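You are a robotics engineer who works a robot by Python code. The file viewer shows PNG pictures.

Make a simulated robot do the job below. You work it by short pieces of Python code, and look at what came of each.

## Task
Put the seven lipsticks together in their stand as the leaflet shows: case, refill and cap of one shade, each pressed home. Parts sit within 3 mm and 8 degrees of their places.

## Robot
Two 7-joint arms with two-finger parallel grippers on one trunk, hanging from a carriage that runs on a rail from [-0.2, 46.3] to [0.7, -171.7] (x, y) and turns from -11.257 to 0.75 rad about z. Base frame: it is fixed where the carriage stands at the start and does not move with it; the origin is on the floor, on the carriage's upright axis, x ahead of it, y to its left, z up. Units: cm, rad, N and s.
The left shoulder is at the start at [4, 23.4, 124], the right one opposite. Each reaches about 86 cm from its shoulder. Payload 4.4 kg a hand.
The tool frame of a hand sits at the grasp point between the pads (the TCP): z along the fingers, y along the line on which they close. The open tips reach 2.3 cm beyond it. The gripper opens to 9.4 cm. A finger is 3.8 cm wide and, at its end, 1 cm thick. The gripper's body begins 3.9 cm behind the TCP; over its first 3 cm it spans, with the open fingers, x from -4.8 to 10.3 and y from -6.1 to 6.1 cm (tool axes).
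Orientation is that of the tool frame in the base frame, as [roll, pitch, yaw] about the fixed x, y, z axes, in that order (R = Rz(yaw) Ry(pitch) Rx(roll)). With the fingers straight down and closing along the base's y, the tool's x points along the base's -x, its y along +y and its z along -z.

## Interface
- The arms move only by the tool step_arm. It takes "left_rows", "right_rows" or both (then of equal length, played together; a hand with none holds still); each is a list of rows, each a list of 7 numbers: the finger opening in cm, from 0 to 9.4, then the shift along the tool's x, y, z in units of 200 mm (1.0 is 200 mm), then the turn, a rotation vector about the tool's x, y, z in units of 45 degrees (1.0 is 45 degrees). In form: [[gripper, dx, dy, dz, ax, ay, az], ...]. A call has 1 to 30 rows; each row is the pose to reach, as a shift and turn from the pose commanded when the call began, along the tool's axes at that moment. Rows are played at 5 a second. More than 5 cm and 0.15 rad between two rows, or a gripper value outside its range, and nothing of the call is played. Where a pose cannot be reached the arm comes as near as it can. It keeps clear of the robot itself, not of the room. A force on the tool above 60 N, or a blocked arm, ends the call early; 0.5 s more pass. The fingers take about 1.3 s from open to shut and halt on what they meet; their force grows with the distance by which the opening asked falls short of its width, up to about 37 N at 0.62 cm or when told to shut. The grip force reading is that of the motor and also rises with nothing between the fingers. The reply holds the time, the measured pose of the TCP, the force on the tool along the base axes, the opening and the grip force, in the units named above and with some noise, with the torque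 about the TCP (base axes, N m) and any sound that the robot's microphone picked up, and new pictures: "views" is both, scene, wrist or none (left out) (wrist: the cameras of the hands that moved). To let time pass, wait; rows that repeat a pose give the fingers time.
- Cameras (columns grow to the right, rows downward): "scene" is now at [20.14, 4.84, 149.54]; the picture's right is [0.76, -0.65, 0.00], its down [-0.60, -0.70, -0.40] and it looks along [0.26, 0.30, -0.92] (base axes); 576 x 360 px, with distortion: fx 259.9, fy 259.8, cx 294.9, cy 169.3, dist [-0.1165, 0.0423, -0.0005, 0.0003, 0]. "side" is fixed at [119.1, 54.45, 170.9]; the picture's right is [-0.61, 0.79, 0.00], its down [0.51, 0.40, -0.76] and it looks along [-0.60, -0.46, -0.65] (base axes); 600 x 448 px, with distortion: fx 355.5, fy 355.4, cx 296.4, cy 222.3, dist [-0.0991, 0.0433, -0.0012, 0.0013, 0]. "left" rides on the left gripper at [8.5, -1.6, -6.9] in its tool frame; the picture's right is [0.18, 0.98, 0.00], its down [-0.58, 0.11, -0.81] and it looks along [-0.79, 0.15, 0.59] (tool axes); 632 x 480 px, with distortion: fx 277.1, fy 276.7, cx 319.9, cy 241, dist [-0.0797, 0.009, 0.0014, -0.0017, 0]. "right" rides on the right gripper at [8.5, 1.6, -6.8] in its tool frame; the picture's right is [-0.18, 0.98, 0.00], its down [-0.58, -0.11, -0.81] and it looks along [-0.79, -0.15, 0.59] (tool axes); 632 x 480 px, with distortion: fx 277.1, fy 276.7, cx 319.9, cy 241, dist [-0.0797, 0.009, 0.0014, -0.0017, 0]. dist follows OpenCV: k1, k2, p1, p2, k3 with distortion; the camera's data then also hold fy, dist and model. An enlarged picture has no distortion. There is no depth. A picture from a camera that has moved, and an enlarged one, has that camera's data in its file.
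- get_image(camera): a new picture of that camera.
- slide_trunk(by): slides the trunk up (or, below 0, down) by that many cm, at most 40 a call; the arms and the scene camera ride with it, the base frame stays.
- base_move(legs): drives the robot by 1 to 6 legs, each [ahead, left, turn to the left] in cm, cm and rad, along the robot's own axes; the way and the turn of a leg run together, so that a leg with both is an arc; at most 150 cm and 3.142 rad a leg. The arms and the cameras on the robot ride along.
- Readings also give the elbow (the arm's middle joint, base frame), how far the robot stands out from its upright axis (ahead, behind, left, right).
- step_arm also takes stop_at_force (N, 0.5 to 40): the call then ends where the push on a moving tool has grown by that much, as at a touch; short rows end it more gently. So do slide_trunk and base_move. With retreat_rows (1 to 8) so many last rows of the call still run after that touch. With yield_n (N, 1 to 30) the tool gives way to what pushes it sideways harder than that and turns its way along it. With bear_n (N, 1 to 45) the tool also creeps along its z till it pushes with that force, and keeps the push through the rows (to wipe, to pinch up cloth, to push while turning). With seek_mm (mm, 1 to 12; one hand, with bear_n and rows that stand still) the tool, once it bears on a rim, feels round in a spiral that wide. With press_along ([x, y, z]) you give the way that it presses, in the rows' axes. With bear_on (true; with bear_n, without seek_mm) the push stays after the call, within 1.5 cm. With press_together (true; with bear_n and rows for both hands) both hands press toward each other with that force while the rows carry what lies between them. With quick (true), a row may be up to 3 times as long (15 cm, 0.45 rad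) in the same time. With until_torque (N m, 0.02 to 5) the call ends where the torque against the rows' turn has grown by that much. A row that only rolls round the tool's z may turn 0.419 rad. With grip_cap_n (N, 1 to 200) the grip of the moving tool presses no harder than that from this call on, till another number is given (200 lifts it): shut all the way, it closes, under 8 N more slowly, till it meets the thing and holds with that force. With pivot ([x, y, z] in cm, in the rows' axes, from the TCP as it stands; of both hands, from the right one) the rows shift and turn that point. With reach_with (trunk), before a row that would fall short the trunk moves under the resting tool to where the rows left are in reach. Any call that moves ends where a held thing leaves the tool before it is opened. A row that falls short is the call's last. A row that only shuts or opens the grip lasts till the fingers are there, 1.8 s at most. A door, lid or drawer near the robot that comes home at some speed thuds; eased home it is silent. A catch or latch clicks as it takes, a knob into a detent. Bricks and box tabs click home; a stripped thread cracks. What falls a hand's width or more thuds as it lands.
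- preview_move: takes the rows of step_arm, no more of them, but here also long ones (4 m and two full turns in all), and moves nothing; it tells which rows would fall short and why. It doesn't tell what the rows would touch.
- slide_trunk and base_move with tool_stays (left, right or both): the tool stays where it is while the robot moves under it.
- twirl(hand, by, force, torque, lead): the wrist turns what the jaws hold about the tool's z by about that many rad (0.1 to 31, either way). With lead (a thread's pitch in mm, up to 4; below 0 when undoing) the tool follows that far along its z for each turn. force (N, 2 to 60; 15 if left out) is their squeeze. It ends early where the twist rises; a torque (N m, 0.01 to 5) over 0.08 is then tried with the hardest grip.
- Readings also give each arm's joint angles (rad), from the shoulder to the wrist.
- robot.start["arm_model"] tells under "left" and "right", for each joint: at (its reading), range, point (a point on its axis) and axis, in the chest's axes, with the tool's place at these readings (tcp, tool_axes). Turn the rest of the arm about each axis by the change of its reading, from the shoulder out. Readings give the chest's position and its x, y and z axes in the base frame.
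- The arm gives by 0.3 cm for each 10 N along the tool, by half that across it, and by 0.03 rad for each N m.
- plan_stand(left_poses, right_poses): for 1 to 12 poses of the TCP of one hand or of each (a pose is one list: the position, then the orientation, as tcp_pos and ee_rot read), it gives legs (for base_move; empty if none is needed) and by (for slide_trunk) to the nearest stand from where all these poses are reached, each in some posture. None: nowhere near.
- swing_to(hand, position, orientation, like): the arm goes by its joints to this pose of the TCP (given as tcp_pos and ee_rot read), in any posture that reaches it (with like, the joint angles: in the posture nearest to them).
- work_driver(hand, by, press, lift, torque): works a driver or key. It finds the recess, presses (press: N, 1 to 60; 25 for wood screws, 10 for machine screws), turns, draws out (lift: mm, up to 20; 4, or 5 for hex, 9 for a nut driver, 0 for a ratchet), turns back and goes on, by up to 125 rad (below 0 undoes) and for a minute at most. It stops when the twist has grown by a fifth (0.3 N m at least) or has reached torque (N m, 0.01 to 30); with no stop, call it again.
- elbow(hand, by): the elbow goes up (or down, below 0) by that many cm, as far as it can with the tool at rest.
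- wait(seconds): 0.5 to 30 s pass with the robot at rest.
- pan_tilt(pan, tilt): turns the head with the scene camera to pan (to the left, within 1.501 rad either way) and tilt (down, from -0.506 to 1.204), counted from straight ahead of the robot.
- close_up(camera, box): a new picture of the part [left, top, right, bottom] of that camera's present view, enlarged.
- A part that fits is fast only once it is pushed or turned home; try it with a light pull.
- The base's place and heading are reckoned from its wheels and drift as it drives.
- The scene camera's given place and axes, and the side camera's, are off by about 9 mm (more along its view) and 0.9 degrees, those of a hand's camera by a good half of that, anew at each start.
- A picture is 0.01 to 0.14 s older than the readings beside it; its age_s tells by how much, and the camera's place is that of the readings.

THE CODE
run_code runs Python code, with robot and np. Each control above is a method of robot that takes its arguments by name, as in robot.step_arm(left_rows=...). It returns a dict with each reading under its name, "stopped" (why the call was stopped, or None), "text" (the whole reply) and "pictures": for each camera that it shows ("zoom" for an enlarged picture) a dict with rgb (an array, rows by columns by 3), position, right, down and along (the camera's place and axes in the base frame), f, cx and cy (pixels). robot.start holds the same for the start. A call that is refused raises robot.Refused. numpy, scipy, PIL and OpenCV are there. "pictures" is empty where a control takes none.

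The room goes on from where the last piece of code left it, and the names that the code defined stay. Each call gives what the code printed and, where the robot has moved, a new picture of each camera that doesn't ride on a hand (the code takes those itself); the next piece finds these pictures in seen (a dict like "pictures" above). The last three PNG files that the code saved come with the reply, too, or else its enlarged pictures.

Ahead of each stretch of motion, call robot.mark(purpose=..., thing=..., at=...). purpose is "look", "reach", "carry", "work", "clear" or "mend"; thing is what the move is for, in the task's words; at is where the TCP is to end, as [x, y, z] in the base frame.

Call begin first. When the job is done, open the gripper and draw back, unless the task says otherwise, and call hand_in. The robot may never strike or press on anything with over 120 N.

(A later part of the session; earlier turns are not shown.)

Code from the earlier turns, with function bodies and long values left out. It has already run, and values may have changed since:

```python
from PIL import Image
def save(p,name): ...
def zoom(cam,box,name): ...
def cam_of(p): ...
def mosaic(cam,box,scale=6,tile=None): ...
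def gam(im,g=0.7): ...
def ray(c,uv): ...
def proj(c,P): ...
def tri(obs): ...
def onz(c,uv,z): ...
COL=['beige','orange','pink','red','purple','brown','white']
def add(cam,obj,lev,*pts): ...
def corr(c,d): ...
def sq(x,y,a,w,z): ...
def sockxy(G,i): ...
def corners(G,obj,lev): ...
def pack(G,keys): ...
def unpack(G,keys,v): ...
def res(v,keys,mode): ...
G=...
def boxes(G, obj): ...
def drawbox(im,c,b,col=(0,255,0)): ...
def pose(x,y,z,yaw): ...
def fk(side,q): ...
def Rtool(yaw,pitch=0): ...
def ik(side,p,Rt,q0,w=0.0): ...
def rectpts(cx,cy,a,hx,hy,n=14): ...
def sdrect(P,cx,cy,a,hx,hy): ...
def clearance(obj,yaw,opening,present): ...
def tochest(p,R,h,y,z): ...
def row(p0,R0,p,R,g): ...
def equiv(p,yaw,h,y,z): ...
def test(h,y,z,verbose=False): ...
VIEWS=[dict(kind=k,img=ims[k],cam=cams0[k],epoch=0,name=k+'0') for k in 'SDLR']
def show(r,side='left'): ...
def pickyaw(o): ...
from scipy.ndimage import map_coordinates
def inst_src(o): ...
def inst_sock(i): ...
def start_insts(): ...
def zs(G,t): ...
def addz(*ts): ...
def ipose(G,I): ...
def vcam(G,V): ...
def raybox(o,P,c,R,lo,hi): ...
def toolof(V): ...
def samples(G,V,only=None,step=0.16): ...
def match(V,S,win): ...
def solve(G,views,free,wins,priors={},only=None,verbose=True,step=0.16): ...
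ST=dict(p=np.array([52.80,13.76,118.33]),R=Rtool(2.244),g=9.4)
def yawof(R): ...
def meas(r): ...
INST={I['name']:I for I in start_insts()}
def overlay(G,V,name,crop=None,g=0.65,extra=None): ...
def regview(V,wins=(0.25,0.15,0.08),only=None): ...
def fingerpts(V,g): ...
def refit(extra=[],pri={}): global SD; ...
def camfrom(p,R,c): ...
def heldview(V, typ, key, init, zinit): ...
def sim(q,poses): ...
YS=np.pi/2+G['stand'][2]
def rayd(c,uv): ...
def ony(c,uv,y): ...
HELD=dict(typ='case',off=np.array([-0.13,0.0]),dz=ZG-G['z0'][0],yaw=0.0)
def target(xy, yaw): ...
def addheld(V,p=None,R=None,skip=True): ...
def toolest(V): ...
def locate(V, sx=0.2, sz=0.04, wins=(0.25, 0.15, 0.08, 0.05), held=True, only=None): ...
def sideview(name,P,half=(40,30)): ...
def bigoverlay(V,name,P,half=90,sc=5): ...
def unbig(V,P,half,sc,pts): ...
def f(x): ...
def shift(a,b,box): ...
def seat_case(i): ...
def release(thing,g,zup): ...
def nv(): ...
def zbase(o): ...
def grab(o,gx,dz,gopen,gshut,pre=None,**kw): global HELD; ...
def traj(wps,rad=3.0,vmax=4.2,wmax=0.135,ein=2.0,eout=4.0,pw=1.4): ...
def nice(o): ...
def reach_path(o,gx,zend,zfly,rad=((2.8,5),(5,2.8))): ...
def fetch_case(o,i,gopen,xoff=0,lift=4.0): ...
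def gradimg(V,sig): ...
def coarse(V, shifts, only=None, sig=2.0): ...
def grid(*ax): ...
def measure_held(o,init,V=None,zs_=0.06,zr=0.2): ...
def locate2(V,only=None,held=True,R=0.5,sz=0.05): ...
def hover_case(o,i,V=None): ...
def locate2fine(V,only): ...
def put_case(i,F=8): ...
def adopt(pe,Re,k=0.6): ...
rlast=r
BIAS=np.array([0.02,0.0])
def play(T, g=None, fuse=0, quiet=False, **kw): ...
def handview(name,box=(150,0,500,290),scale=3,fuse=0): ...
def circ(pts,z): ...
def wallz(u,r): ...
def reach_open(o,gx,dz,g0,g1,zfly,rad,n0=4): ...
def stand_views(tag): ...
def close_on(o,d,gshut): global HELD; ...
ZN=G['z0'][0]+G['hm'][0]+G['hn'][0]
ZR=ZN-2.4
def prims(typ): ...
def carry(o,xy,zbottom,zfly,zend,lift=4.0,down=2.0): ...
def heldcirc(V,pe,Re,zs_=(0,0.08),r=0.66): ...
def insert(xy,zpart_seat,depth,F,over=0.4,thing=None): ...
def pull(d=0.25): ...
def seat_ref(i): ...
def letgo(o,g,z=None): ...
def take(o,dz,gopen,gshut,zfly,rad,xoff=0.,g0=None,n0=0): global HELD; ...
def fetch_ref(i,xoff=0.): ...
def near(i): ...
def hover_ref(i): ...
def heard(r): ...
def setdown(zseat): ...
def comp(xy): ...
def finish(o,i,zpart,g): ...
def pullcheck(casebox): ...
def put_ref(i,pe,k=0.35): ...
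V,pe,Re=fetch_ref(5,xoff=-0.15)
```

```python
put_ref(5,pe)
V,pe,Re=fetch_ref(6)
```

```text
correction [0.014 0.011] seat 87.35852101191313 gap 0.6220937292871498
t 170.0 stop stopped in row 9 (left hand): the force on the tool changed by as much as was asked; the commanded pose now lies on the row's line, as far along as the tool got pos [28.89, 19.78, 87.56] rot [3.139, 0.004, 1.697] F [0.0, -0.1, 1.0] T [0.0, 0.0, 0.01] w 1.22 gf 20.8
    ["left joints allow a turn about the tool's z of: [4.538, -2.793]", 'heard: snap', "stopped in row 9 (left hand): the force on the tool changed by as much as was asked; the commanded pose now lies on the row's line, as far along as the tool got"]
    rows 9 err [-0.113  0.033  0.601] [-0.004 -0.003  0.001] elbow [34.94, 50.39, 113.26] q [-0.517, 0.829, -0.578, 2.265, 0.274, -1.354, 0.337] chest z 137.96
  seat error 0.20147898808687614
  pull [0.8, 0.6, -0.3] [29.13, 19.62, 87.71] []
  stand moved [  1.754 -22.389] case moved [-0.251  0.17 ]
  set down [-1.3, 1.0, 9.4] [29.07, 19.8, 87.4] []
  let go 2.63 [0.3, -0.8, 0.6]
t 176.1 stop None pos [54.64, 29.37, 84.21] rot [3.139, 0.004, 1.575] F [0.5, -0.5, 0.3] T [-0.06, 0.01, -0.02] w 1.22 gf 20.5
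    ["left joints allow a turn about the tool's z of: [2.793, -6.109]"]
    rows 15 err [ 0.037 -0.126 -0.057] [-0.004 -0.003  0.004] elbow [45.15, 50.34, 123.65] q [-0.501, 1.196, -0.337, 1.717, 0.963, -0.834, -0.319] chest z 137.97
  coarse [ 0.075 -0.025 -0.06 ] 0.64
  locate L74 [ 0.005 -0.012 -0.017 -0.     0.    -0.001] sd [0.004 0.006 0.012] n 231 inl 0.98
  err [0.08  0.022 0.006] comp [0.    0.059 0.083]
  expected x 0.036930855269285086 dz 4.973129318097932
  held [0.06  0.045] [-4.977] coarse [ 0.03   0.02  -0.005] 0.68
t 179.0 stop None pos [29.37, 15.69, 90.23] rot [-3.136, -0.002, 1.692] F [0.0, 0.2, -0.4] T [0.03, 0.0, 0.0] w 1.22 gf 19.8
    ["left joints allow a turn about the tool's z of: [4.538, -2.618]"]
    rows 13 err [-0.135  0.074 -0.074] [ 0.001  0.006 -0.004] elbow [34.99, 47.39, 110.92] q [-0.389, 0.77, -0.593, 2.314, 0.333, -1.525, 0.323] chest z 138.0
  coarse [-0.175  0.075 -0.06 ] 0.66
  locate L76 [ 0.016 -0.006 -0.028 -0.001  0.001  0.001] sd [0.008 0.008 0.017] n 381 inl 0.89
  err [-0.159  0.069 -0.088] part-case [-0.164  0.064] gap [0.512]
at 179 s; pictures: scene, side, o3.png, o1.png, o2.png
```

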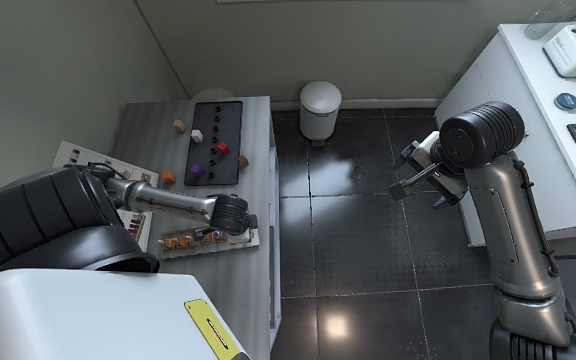

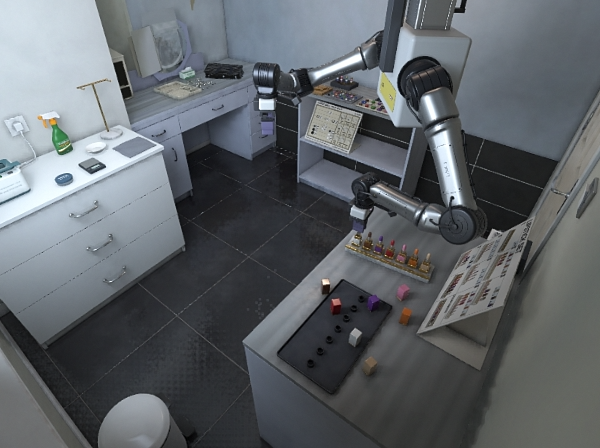

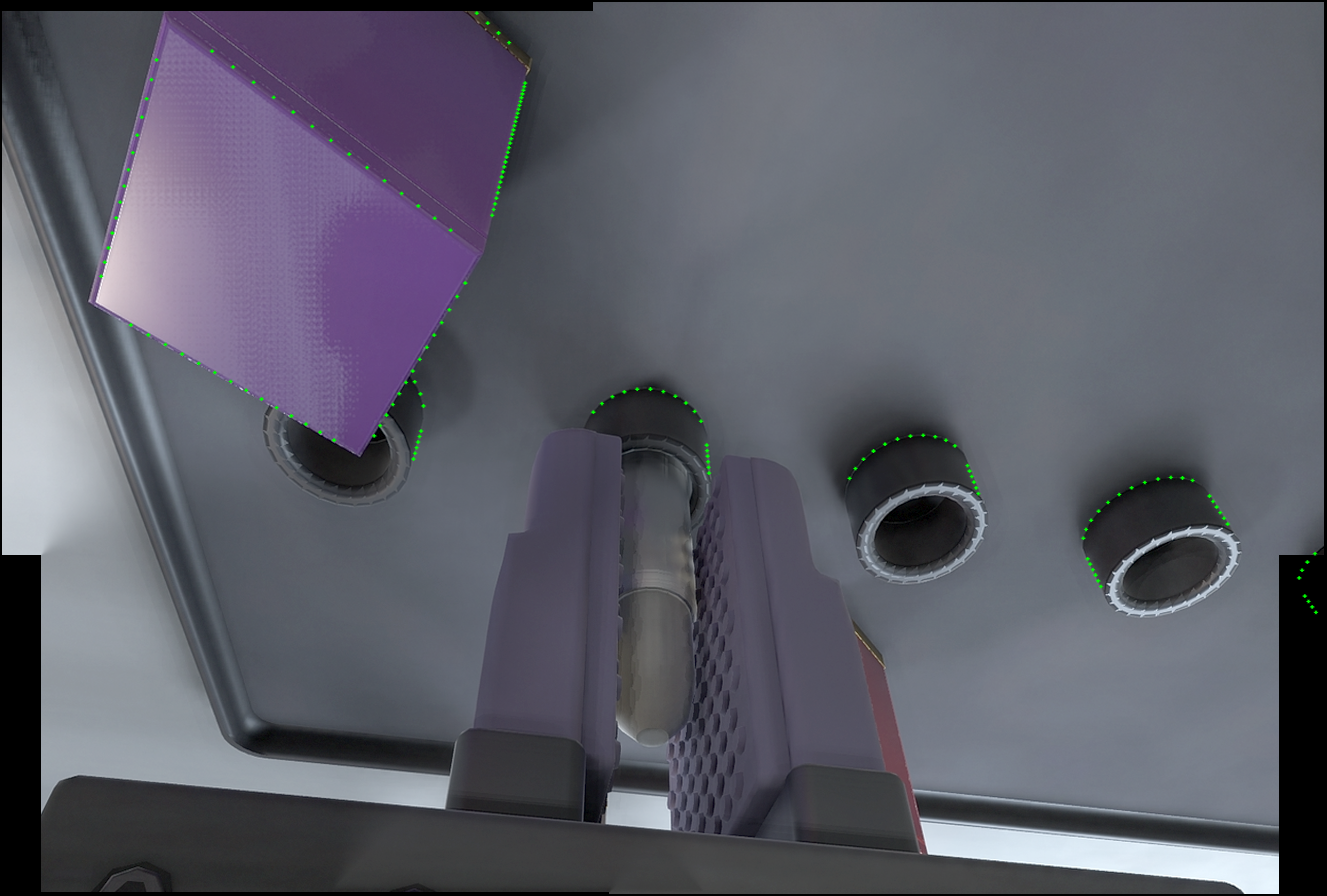

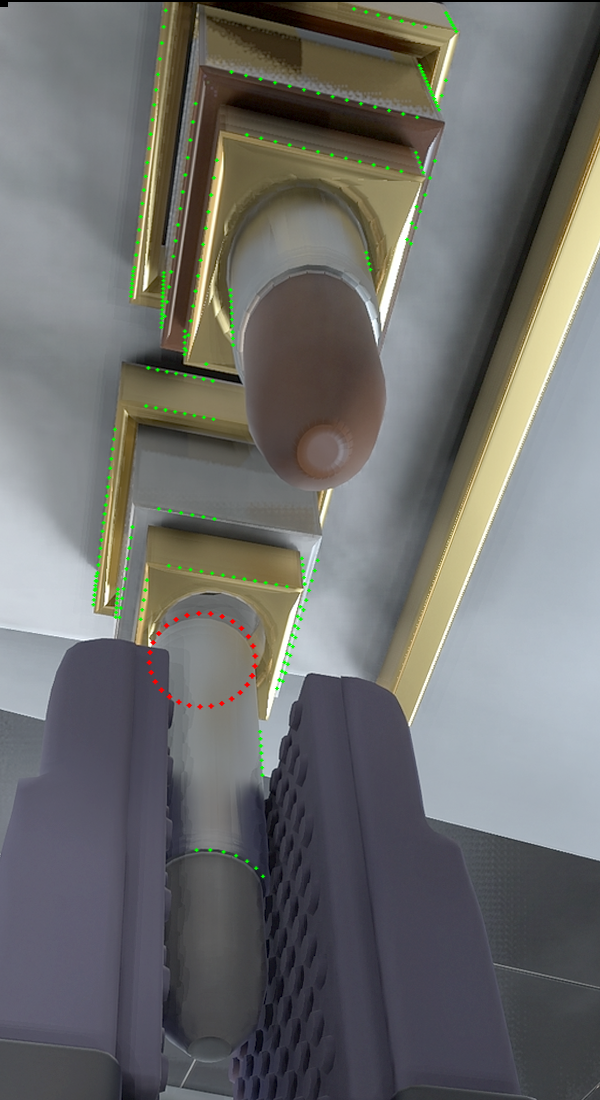

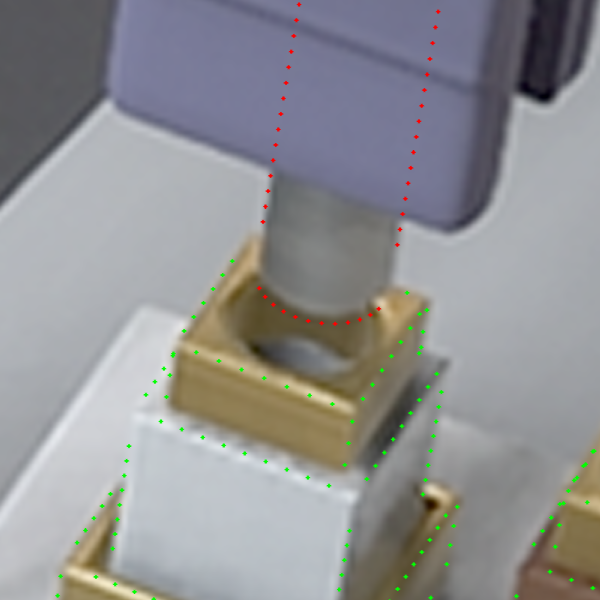

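```python
put_ref(6,pe,k=0.4)
ZB=G['z0'][0]+G['hm'][0]+G['hb'][0]
for i,c in enumerate(COL):
    o='cap_'+c; s=sockxy(G,i)
    T=[([*ST['p'][:2],93.2],YS),([*G[o][:2],92],pickyaw(o)),([*G[o][:2],zbase(o)+4.4],pickyaw(o)),([*G[o][:2],92],pickyaw(o)),([*s[:2],94.2],YS),([*s[:2],ZB+4.2],YS)]
    print(o,G[o],round(np.degrees(pickyaw(o))),robot.preview_move(left_rows=[row(ST['p'],ST['R'],p,Rtool(y),5) for p,y in T])['text'])
```

```text
correction [ 0.074 -0.027] seat 87.30366861475802 gap 0.5646158648646975
t 181.6 stop stopped in row 9 (left hand): the force on the tool changed by as much as was asked; the commanded pose now lies on the row's line, as far along as the tool got pos [29.58, 15.47, 87.28] rot [-3.137, -0.002, 1.692] F [1.0, 0.2, 1.5] T [-0.02, -0.06, 0.0] w 1.21 gf 20.1
    ["left joints allow a turn about the tool's z of: [4.538, -2.618]", 'heard: snap', "stopped in row 9 (left hand): the force on the tool changed by as much as was asked; the commanded pose now lies on the row's line, as far along as the tool got"]
    rows 9 err [ 0.065 -0.146  0.376] [ 0.001  0.005 -0.004] elbow [34.38, 46.94, 110.42] q [-0.384, 0.747, -0.613, 2.225, 0.311, -1.456, 0.3] chest z 138.0
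  seat error -0.023668614758022954
  pull [0.6, -0.1, -0.4] [29.55, 15.51, 87.57] []
  stand moved [-4.37  -6.779] case moved [-0.472 -0.13 ]
  set down [0.5, 0.9, 6.3] [29.44, 15.45, 87.34] []
  let go 2.62 [0.0, 0.2, 0.2]
cap_beige [69.409 43.13  -0.292] 73 every row is in reach
cap_orange [48.779 43.888  0.141] 188 every row is in reach
cap_pink [40.761 39.316 -0.385] 158 every row is in reach
cap_red [58.865 25.374 -0.72 ] 139 every row is in reach
cap_purple [50.738 33.842 -0.487] 152 every row is in reach
cap_brown [53.992 18.265 -0.779] 135 every row is in reach
cap_white [64.53  35.591 -0.08 ] 85 every row is in reach
at 184 s; pictures: scene, side, o4.png
```

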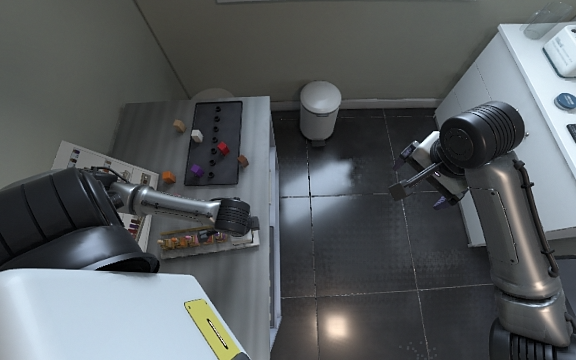

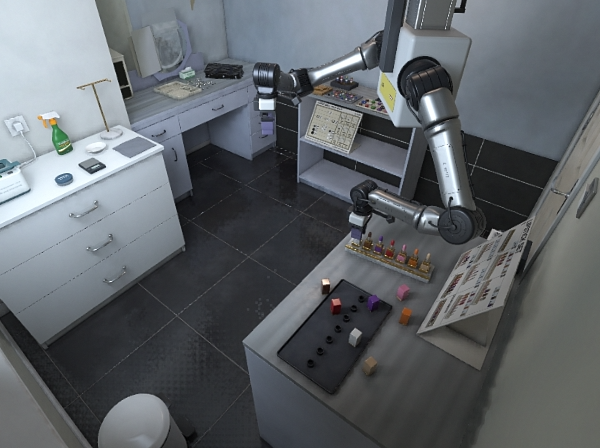

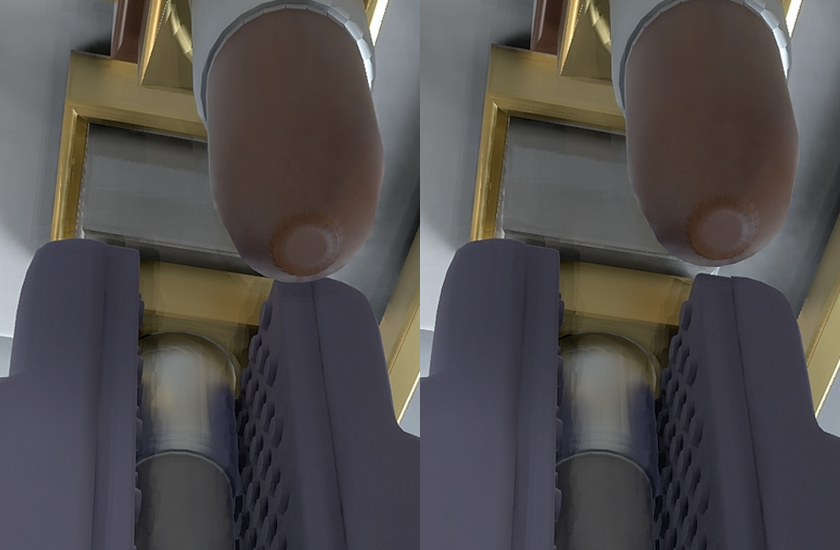

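```python
def hover_cap(i,zr=0.12):
    o='cap_'+COL[i]
    V=handview(nv(),box=(200,0,440,285),scale=4)
    W=measure_held(o,[*HELD['off'],0.],V=V,zs_=0.04,zr=zr)
    pe,Re=locate2(V,only=near(i)+['cap_'+COL[i-1]]*(i>0),R=0.35); print('  err',pe-ST['p'],'part-case',G['H'+V['name']][:2]-G['seat%d'%i][:2],'above neck',G['H'+V['name']+'z']-ZN)
    addheld(V,pe,Re,skip=False); overlay(G,V,'o1.png',crop=(350,0,950,1200))
    Vd=sideview('Dx',np.r_[sockxy(G,i)[:2],86]); addheld(Vd,pe,Re,skip=False)
    bigoverlay(Vd,'o2.png',np.r_[sockxy(G,i)[:2],86],half=65,sc=6)
    return V,pe,Re
def fetch_cap(i,zfly=93.6):
    o='cap_'+COL[i]
    take(o,4.2,4.0,1.85,zfly,((2.2,5),(7,5.0)))
    assert 2.25<rlast['left_width']<2.5
    W=measure_held(o,[0,0.03,0.],V=handview(nv(),box=(220,60,430,285),scale=4)); overlay(G,W,'o3.png')
    t=target(G['seat%d'%i],YS); robot.mark(purpose='carry',thing=nice(o),at=[*map(float,t),float(ZB+HELD['dz'])])
    zf=89.9+HELD['dz']
    T=traj([[*ST['p'][:2],zf,yawof(ST['R'])],[*t,zf,YS],[*t,88.4+HELD['dz'],YS]],rad=[(5.5,7),(4,0.7)],eout=5)
    play(T)
    return hover_cap(i)
V,pe,Re=fetch_cap(0,93.2)
```

```text
t 188.8 stop None pos [69.46, 42.92, 83.13] rot [-3.14, 0.0, 1.28] F [-0.5, 0.0, 1.2] T [0.04, 0.03, 0.01] w 2.33 gf 30.0
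    ["left joints allow a turn about the tool's z of: [1.396, -4.538]"]
    rows 20 err [ 0.051 -0.118  0.16 ] [0.    0.002 0.001] elbow [46.8, 47.78, 122.5] q [-0.25, 1.189, -0.454, 0.993, 1.62, -0.777, -1.522] chest z 137.94
  held [0.167 0.046 0.   ] [-4.081] coarse [0.17  0.02  0.125] 0.69
t 192.5 stop None pos [26.58, 40.15, 92.66] rot [3.14, -0.001, 1.693] F [0.1, -0.2, 0.0] T [-0.02, -0.07, 0.02] w 2.33 gf 28.9
    ["left joints allow a turn about the tool's z of: [1.047, -5.061]"]
    rows 17 err [ 0.179 -0.317  0.179] [ 0.001 -0.001 -0.003] elbow [46.72, 51.59, 131.79] q [-0.766, 1.442, -1.033, 2.34, 2.843, 0.888, -1.998] chest z 138.09
  held [ 0.129  0.042 -0.   ] [-4.106] coarse [-0.09  0.   -0.07] 0.66
  coarse [ 0.15 -0.15  0.06] 0.67
  locate L80 [ 0.005  0.003  0.01   0.001  0.001 -0.001] sd [0.01  0.015 0.028] n 319 inl 0.86
  err [ 0.155 -0.147  0.07 ] part-case [ 0.162 -0.181] above neck [3.719]
at 193 s; pictures: scene, side, o3.png, o1.png, o2.png
```

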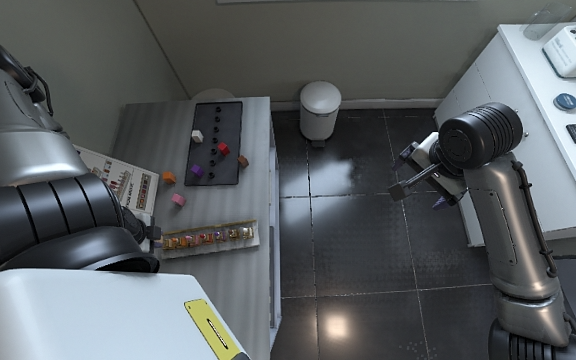

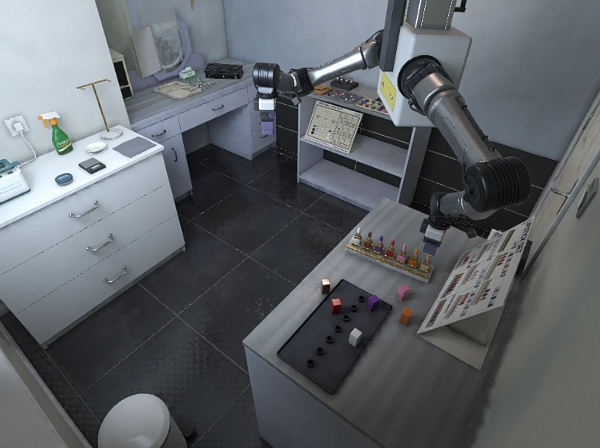

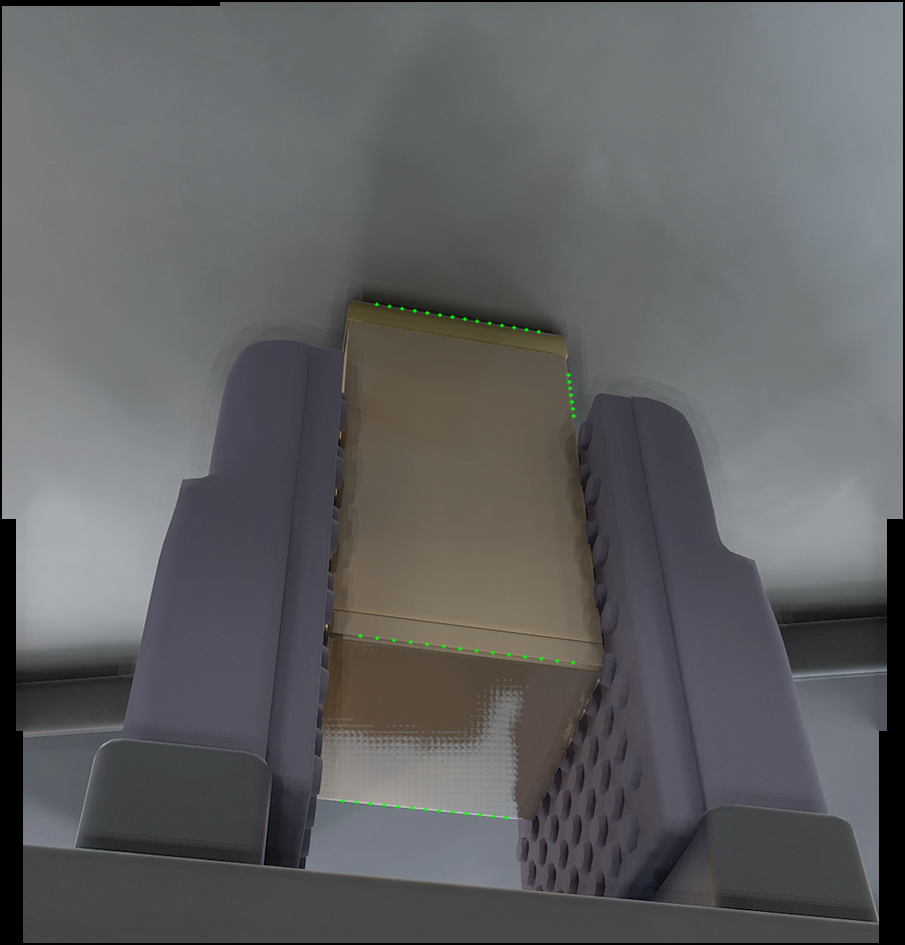

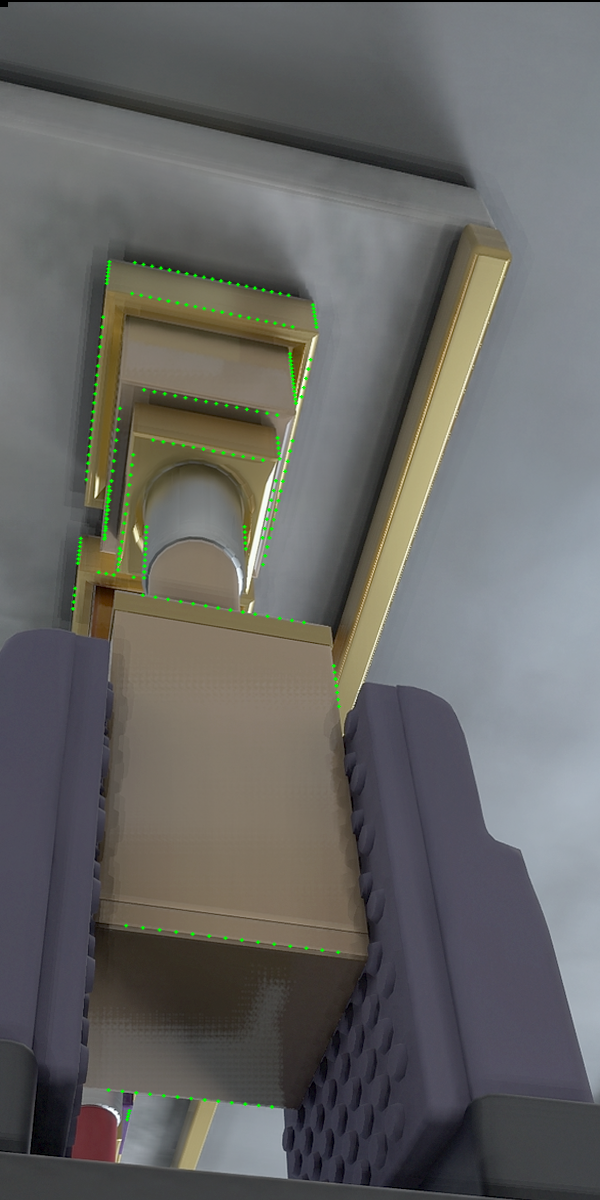

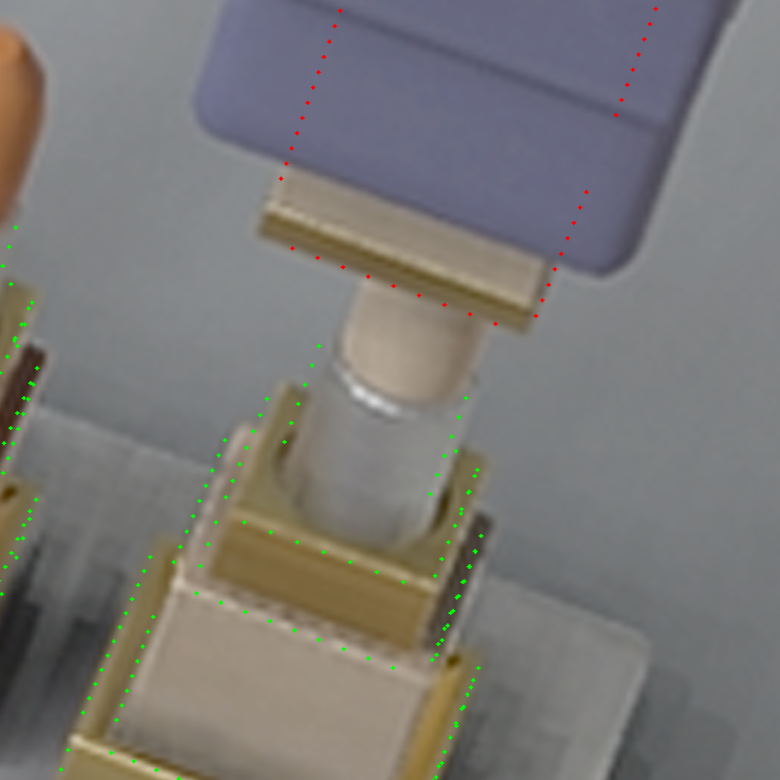

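```python
def remeasure(extra=[],tag='b'):
    im,c,_=mosaic('side',[338,212,442,290]); B=dict(kind='D',img=im,cam=c,epoch=1,name='D'+tag,insts=[dict(I) for I in INST.values()])
    names=['sock%d'%i for i in range(7)]+['case_'+c for c in COL]+[n for n in INST if n[:3]=='cap' and INST[n]['key'][:4]=='seat']
    st0=G['stand'].copy(); H=dict(G)
    # the stand is compared with its first fit from the same camera, to cancel edge bias
    solve(H,[B],['stand'],[0.1,0.06,0.04],only=['sock%d'%i for i in range(7)],verbose=False); print('stand by side view',H['stand']-st0)
    sd=solve(G,[B]+extra,['seat%d'%i for i in range(7)]+['v'+v['name'] for v in extra],[0.1,0.06,0.04],only=names,priors={'seat%d'%i:(sockxy(G,i),np.array([.04,.05,.015])) for i in range(7)},step=0.1)
    for i in range(7): print(i,G['seat%d'%i]-sockxy(G,i),sd['seat%d'%i])
    return B
H=dict(G); solve(H,[VIEWS[1]],['stand'],[0.1,0.06,0.04],only=['sock%d'%i for i in range(7)],verbose=False); print('same fit at the start',H['stand']-G['stand'])
B=remeasure(); overlay(G,B,'o3.png')
V,pe,Re=hover_cap(0)
x,y,z=ST['p']
print(robot.preview_move(left_rows=[row(ST['p'],ST['R'],[x,y,q],Rtool(YS),1.85) for q in (91,89,87.5)])['text'])
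```

```text
same fit at the start [-0.007  0.012 -0.002]
stand by side view [-0.012  0.023  0.   ]
[('Db', 2670, 0.57)]
0 [-0.04   0.005  0.004] [0.021 0.008 0.008]
1 [-0.008  0.018  0.008] [0.02  0.008 0.007]
2 [-0.041  0.02   0.001] [0.018 0.008 0.008]
3 [-0.008 -0.028  0.   ] [0.019 0.009 0.008]
4 [ 0.022 -0.008 -0.004] [0.02  0.009 0.008]
5 [0.029 0.01  0.003] [0.019 0.009 0.008]
6 [-0.073  0.035  0.   ] [0.022 0.011 0.008]
  held [ 0.125  0.041 -0.001] [-4.111] coarse [-0.05   0.    -0.045] 0.66
  coarse [ 0.15  -0.175 -0.   ] 0.69
  locate L81 [-0.011  0.002 -0.02   0.    -0.    -0.001] sd [0.01  0.014 0.027] n 321 inl 0.98
  err [ 0.139 -0.173 -0.02 ] part-case [ 0.226 -0.252] above neck [3.623]
every row is in reach
at 193 s; pictures: scene, side, o3.png, o1.png, o2.png
```

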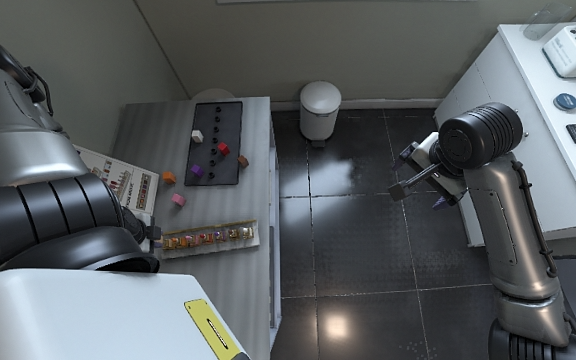

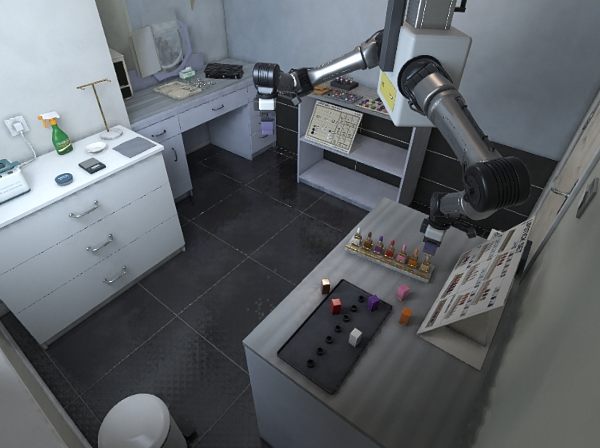

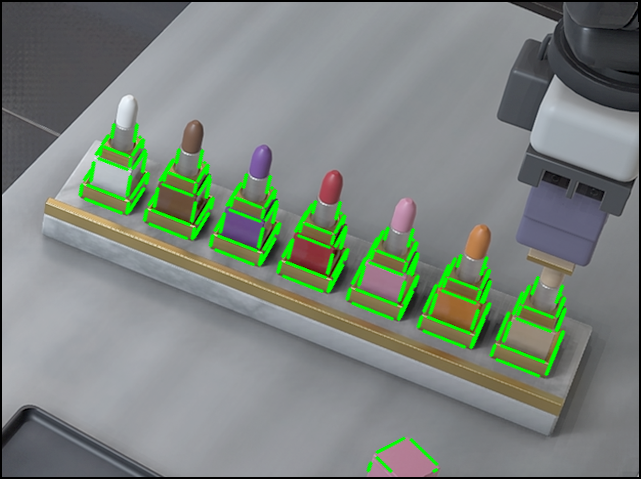

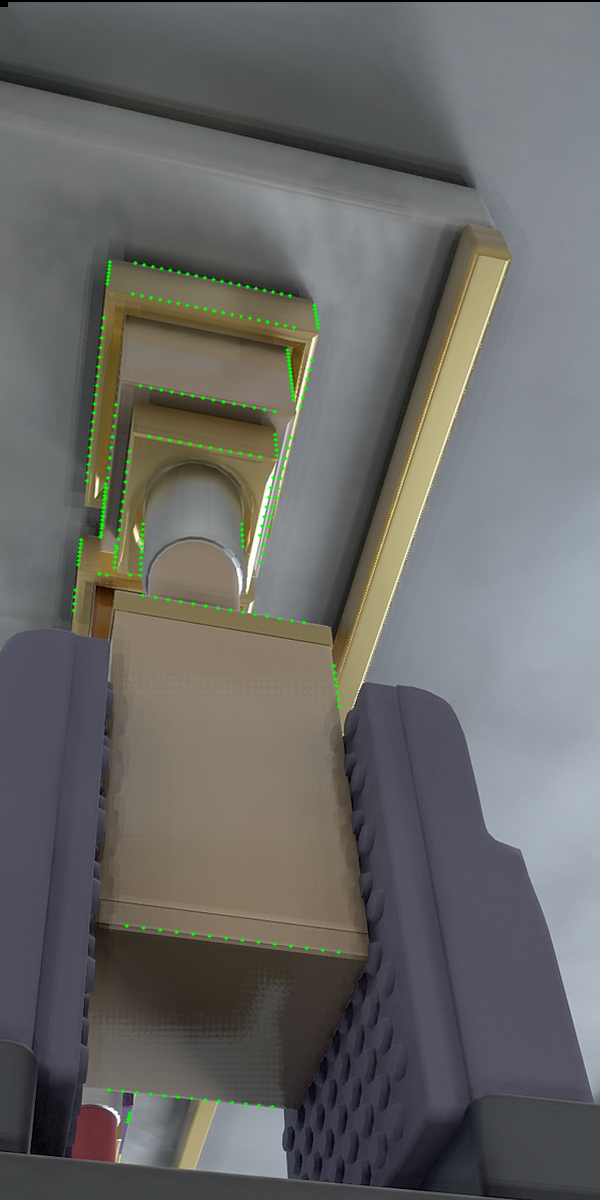

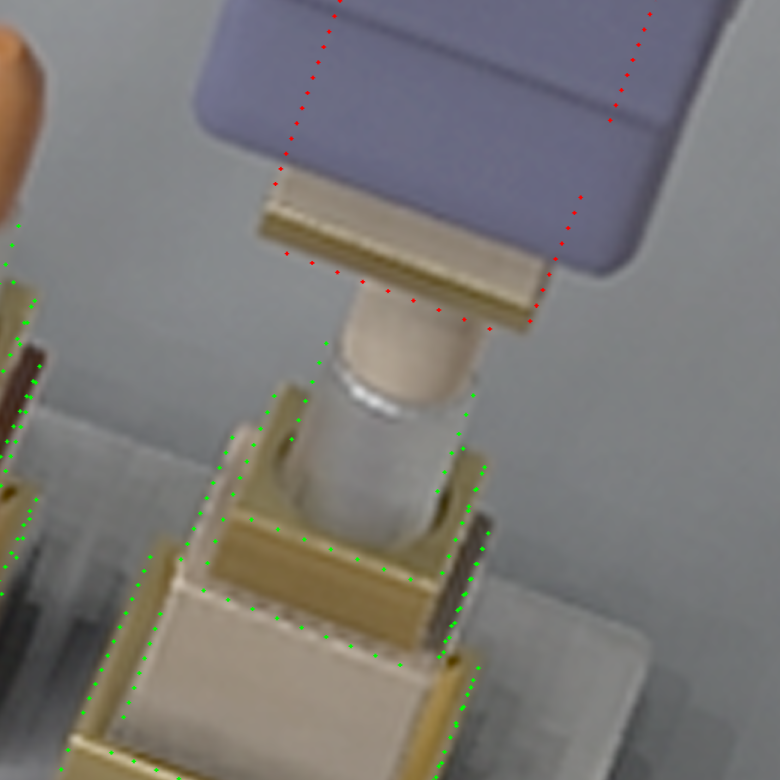

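```python
for i in range(7): G['seat%d'%i][0]=0.5*(G['seat%d'%i][0]+sockxy(G,i)[0]); G['seat%d'%i][2]=G['stand'][2]
ST['p']=ST['p']+0.4*(pe+[0,0.02,0.07]-ST['p'])
t=target(G['seat0'][:2]+BIAS*0.5,YS); z=ST['p'][2]; z1=ZN+0.35+HELD['dz']; print(t-ST['p'][:2])
robot.mark(purpose='work',thing='beige cap',at=[*map(float,t),float(ZB+HELD['dz'])])
T=np.array([[*t,z+(z1-z)*f,YS] for f in (0.08,0.3,0.6,0.85,0.97,1.0)])
r=play(T)
V,pe,Re=hover_cap(0,zr=0.05)
```

```text
[-0.111  0.142]
t 194.0 stop None pos [26.37, 40.49, 89.24] rot [3.14, -0.001, 1.693] F [-0.2, 0.3, -0.1] T [0.02, 0.0, -0.01] w 2.33 gf 28.5
    ["left joints allow a turn about the tool's z of: [1.047, -4.887]"]
    rows 6 err [ 0.025 -0.057  0.053] [ 0.001 -0.001 -0.003] elbow [45.51, 52.12, 128.99] q [-0.654, 1.37, -1.117, 2.241, 2.864, 0.853, -2.028] chest z 138.01
  held [0.142 0.046 0.   ] [-4.097] coarse [0.03  0.02  0.025] 0.7
  coarse [ 0.075  0.05  -0.   ] 0.71
  locate L82 [ 0.01  -0.032 -0.052 -0.    -0.    -0.   ] sd [0.009 0.015 0.029] n 181 inl 0.97
  err [ 0.085  0.018 -0.052] part-case [0.089 0.035] above neck [0.312]
at 194 s; pictures: scene, side, o1.png, o2.png
```

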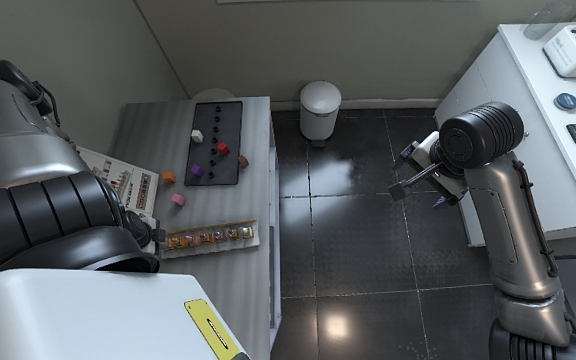

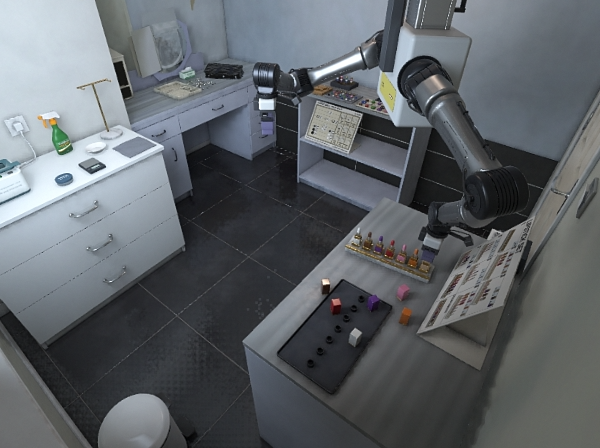

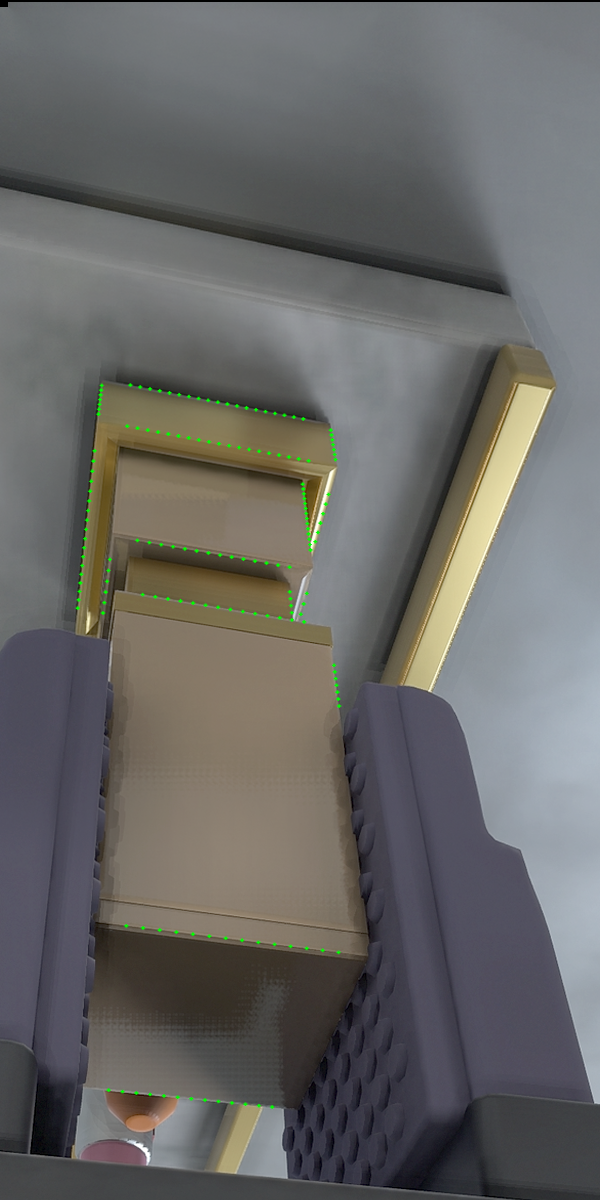

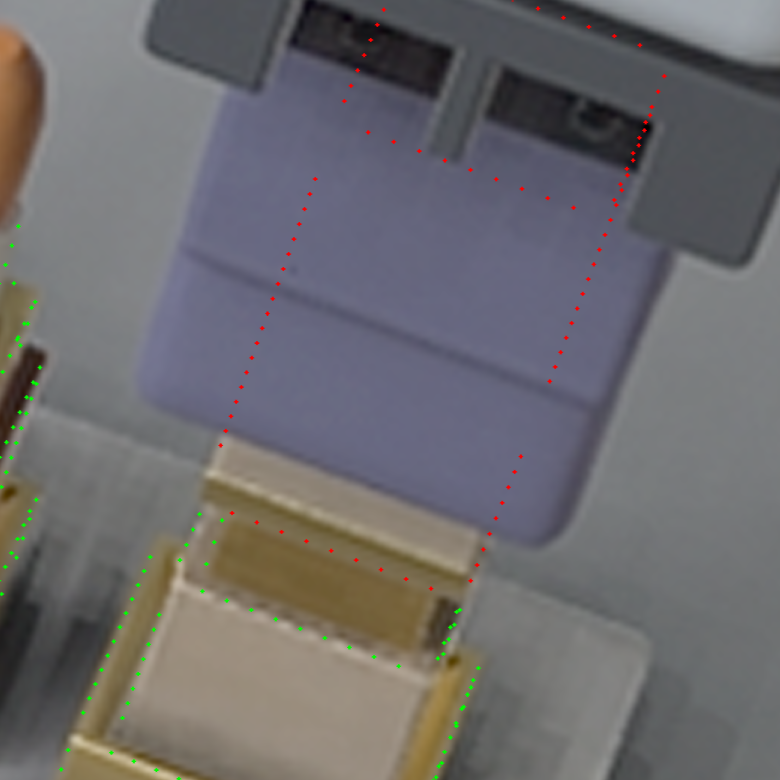

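```python
ST['p']=ST['p']+[0.05,0.01,0]
e=insert(G['seat0'][:2]+BIAS*0.5,ZB,0.84,10,over=0.55)
A=handview(nv(),box=(200,0,440,285),scale=4)
pe,Re=locate2(A,only=near(0),R=0.3); print('err',pe-ST['p'],'cap bottom above body',G['H'+A['name']+'z']-ZB)
addheld(A,pe,Re,skip=False); overlay(G,A,'o1.png',crop=(350,300,950,1200))
Vd=sideview('Dx',np.r_[sockxy(G,0)[:2],86]); addheld(Vd,pe,Re,skip=False); bigoverlay(Vd,'o2.png',np.r_[sockxy(G,0)[:2],85],half=65,sc=6)
```

```text
correction [-0.043 -0.027] seat 87.98344266221501 gap 0.36395579653595067
t 195.7 stop stopped in row 6 (left hand): the force on the tool changed by as much as was asked; the commanded pose now lies on the row's line, as far along as the tool got pos [26.33, 40.38, 88.04] rot [3.14, -0.001, 1.693] F [0.3, 0.1, 0.4] T [0.0, 0.02, 0.01] w 2.33 gf 28.9
    ["left joints allow a turn about the tool's z of: [1.047, -4.887]", 'heard: snap', "stopped in row 6 (left hand): the force on the tool changed by as much as was asked; the commanded pose now lies on the row's line, as far along as the tool got"]
    rows 6 err [-0.022 -0.15   0.457] [ 0.001 -0.001 -0.003] elbow [45.69, 51.62, 127.94] q [-0.553, 1.354, -1.22, 2.213, 2.864, 0.85, -2.012] chest z 137.88
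  seat error 0.05655733778499439
  coarse [-0.025  0.025  0.06 ] 0.69
  locate L83 [ 0.017 -0.03  -0.059 -0.    -0.    -0.   ] sd [0.01  0.016 0.03 ] n 143 inl 0.97
err [-0.008 -0.005  0.001] cap bottom above body [0.044]
at 196 s; pictures: scene, side, o1.png, o2.png
```

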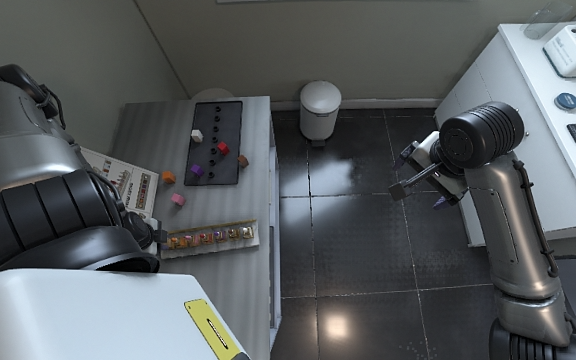

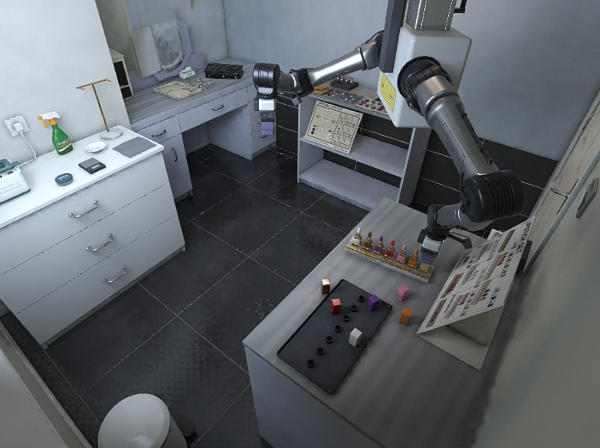

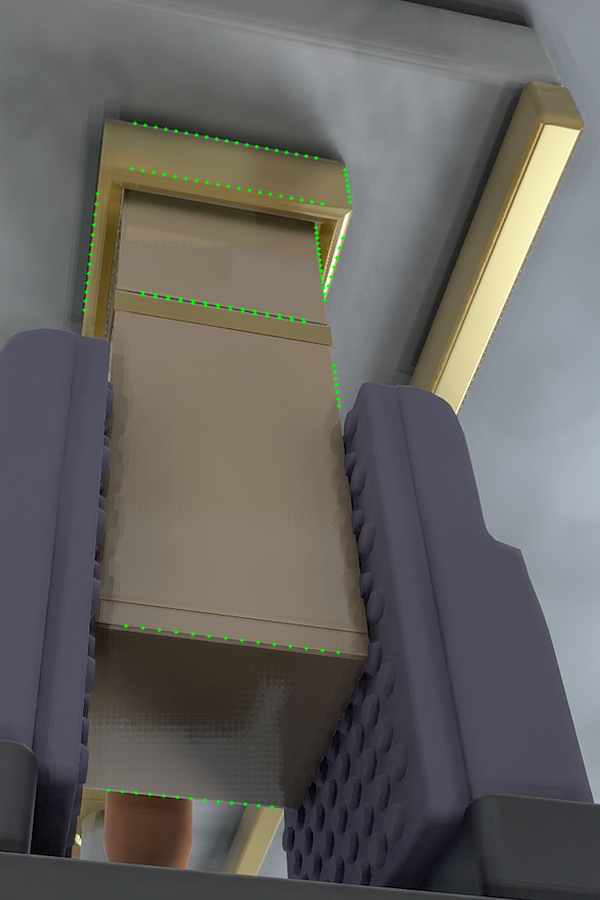

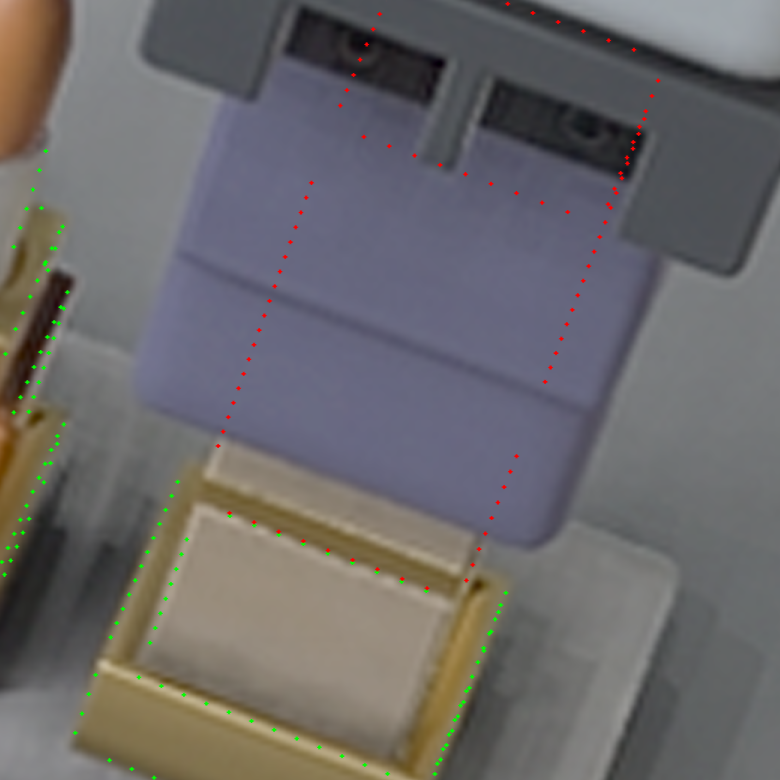

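```python
def pullcap():
    A=handview(nv(),box=(200,0,440,285),scale=4)
    pull(0.25); B=handview(nv(),box=(200,0,440,285),scale=4)
    try: st=shift(A['img'],B['img'],(760,250,1000,650))
    except Exception: st=np.array([99,99])
    def prof(V):
        c=vcam(G,V); yy=np.arange(-1.0,1.0,0.05); out=[]
        pt,Rt=toolof(V)
        for h in np.arange(-0.6,0.3,0.02):
            P=pt+np.c_[np.full(len(yy),HELD['off'][0]+1.19),yy,np.full(len(yy),HELD['dz']-h)]@Rt.T
            u=proj(c,P); out.append(map_coordinates(V['img'].astype(float).mean(2),[u[:,1],u[:,0]],order=1).mean())
        return np.array(out)
    a,b=prof(A),prof(B); d=np.abs((a-a.mean())-(b-b.mean())).max()
    print('  stand moved',st,'seam change',round(d,1))
    Image.fromarray(np.hstack([gam(A['img'])[380:800,380:800],gam(B['img'])[380:800,380:800]])).save('o4.png')
    return np.linalg.norm(st)>3 and d<12
ST['p'][2]=ZB+HELD['dz']+0.06
print(pullcap())
def cyc(i):
    o='cap_'+COL[i]; s=sockxy(G,i); yw=pickyaw(o)
    return [([*sockxy(G,i-1)[:2],93.6],YS),([*G[o][:2],92],yw),([*G[o][:2],zbase(o)+4.2],yw),([*G[o][:2],93],yw),([*s[:2],94.1],YS),([*s[:2],ZB+3.6],YS)]
for ids in([1],[1,2,3],):
    T=sum([cyc(i) for i in ids],[]); print(ids,robot.preview_move(left_rows=[row(ST['p'],ST['R'],p,Rtool(y),5) for p,y in T])['text'])
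```

```text
pull [0.2, 0.6, 0.5] [26.28, 40.5, 88.44] []
  stand moved [ -3.808 -12.609] seam change 1.2
True
[1] left hand would fall short: row 3, 5, 6 (row 3: joint 1, 5 at its end (1 is at the shoulder); short by 5.0 cm and 0.0 rad; another posture of the arm reaches the last pose; with reach_with the robot looks for a place from which the rows are in reach)
[1, 2, 3] left hand would fall short: row 3, 5, 6, 7, 8, 9, 10, 11, 12, 13, 14, 15, 16, 17, 18 (row 3: joint 1, 5 at its end (1 is at the shoulder); short by 5.0 cm and 0.0 rad; another posture of the arm reaches the last pose; with reach_with the robot looks for a place from which the rows are in reach)
at 196 s; pictures: scene, side, o4.png
```

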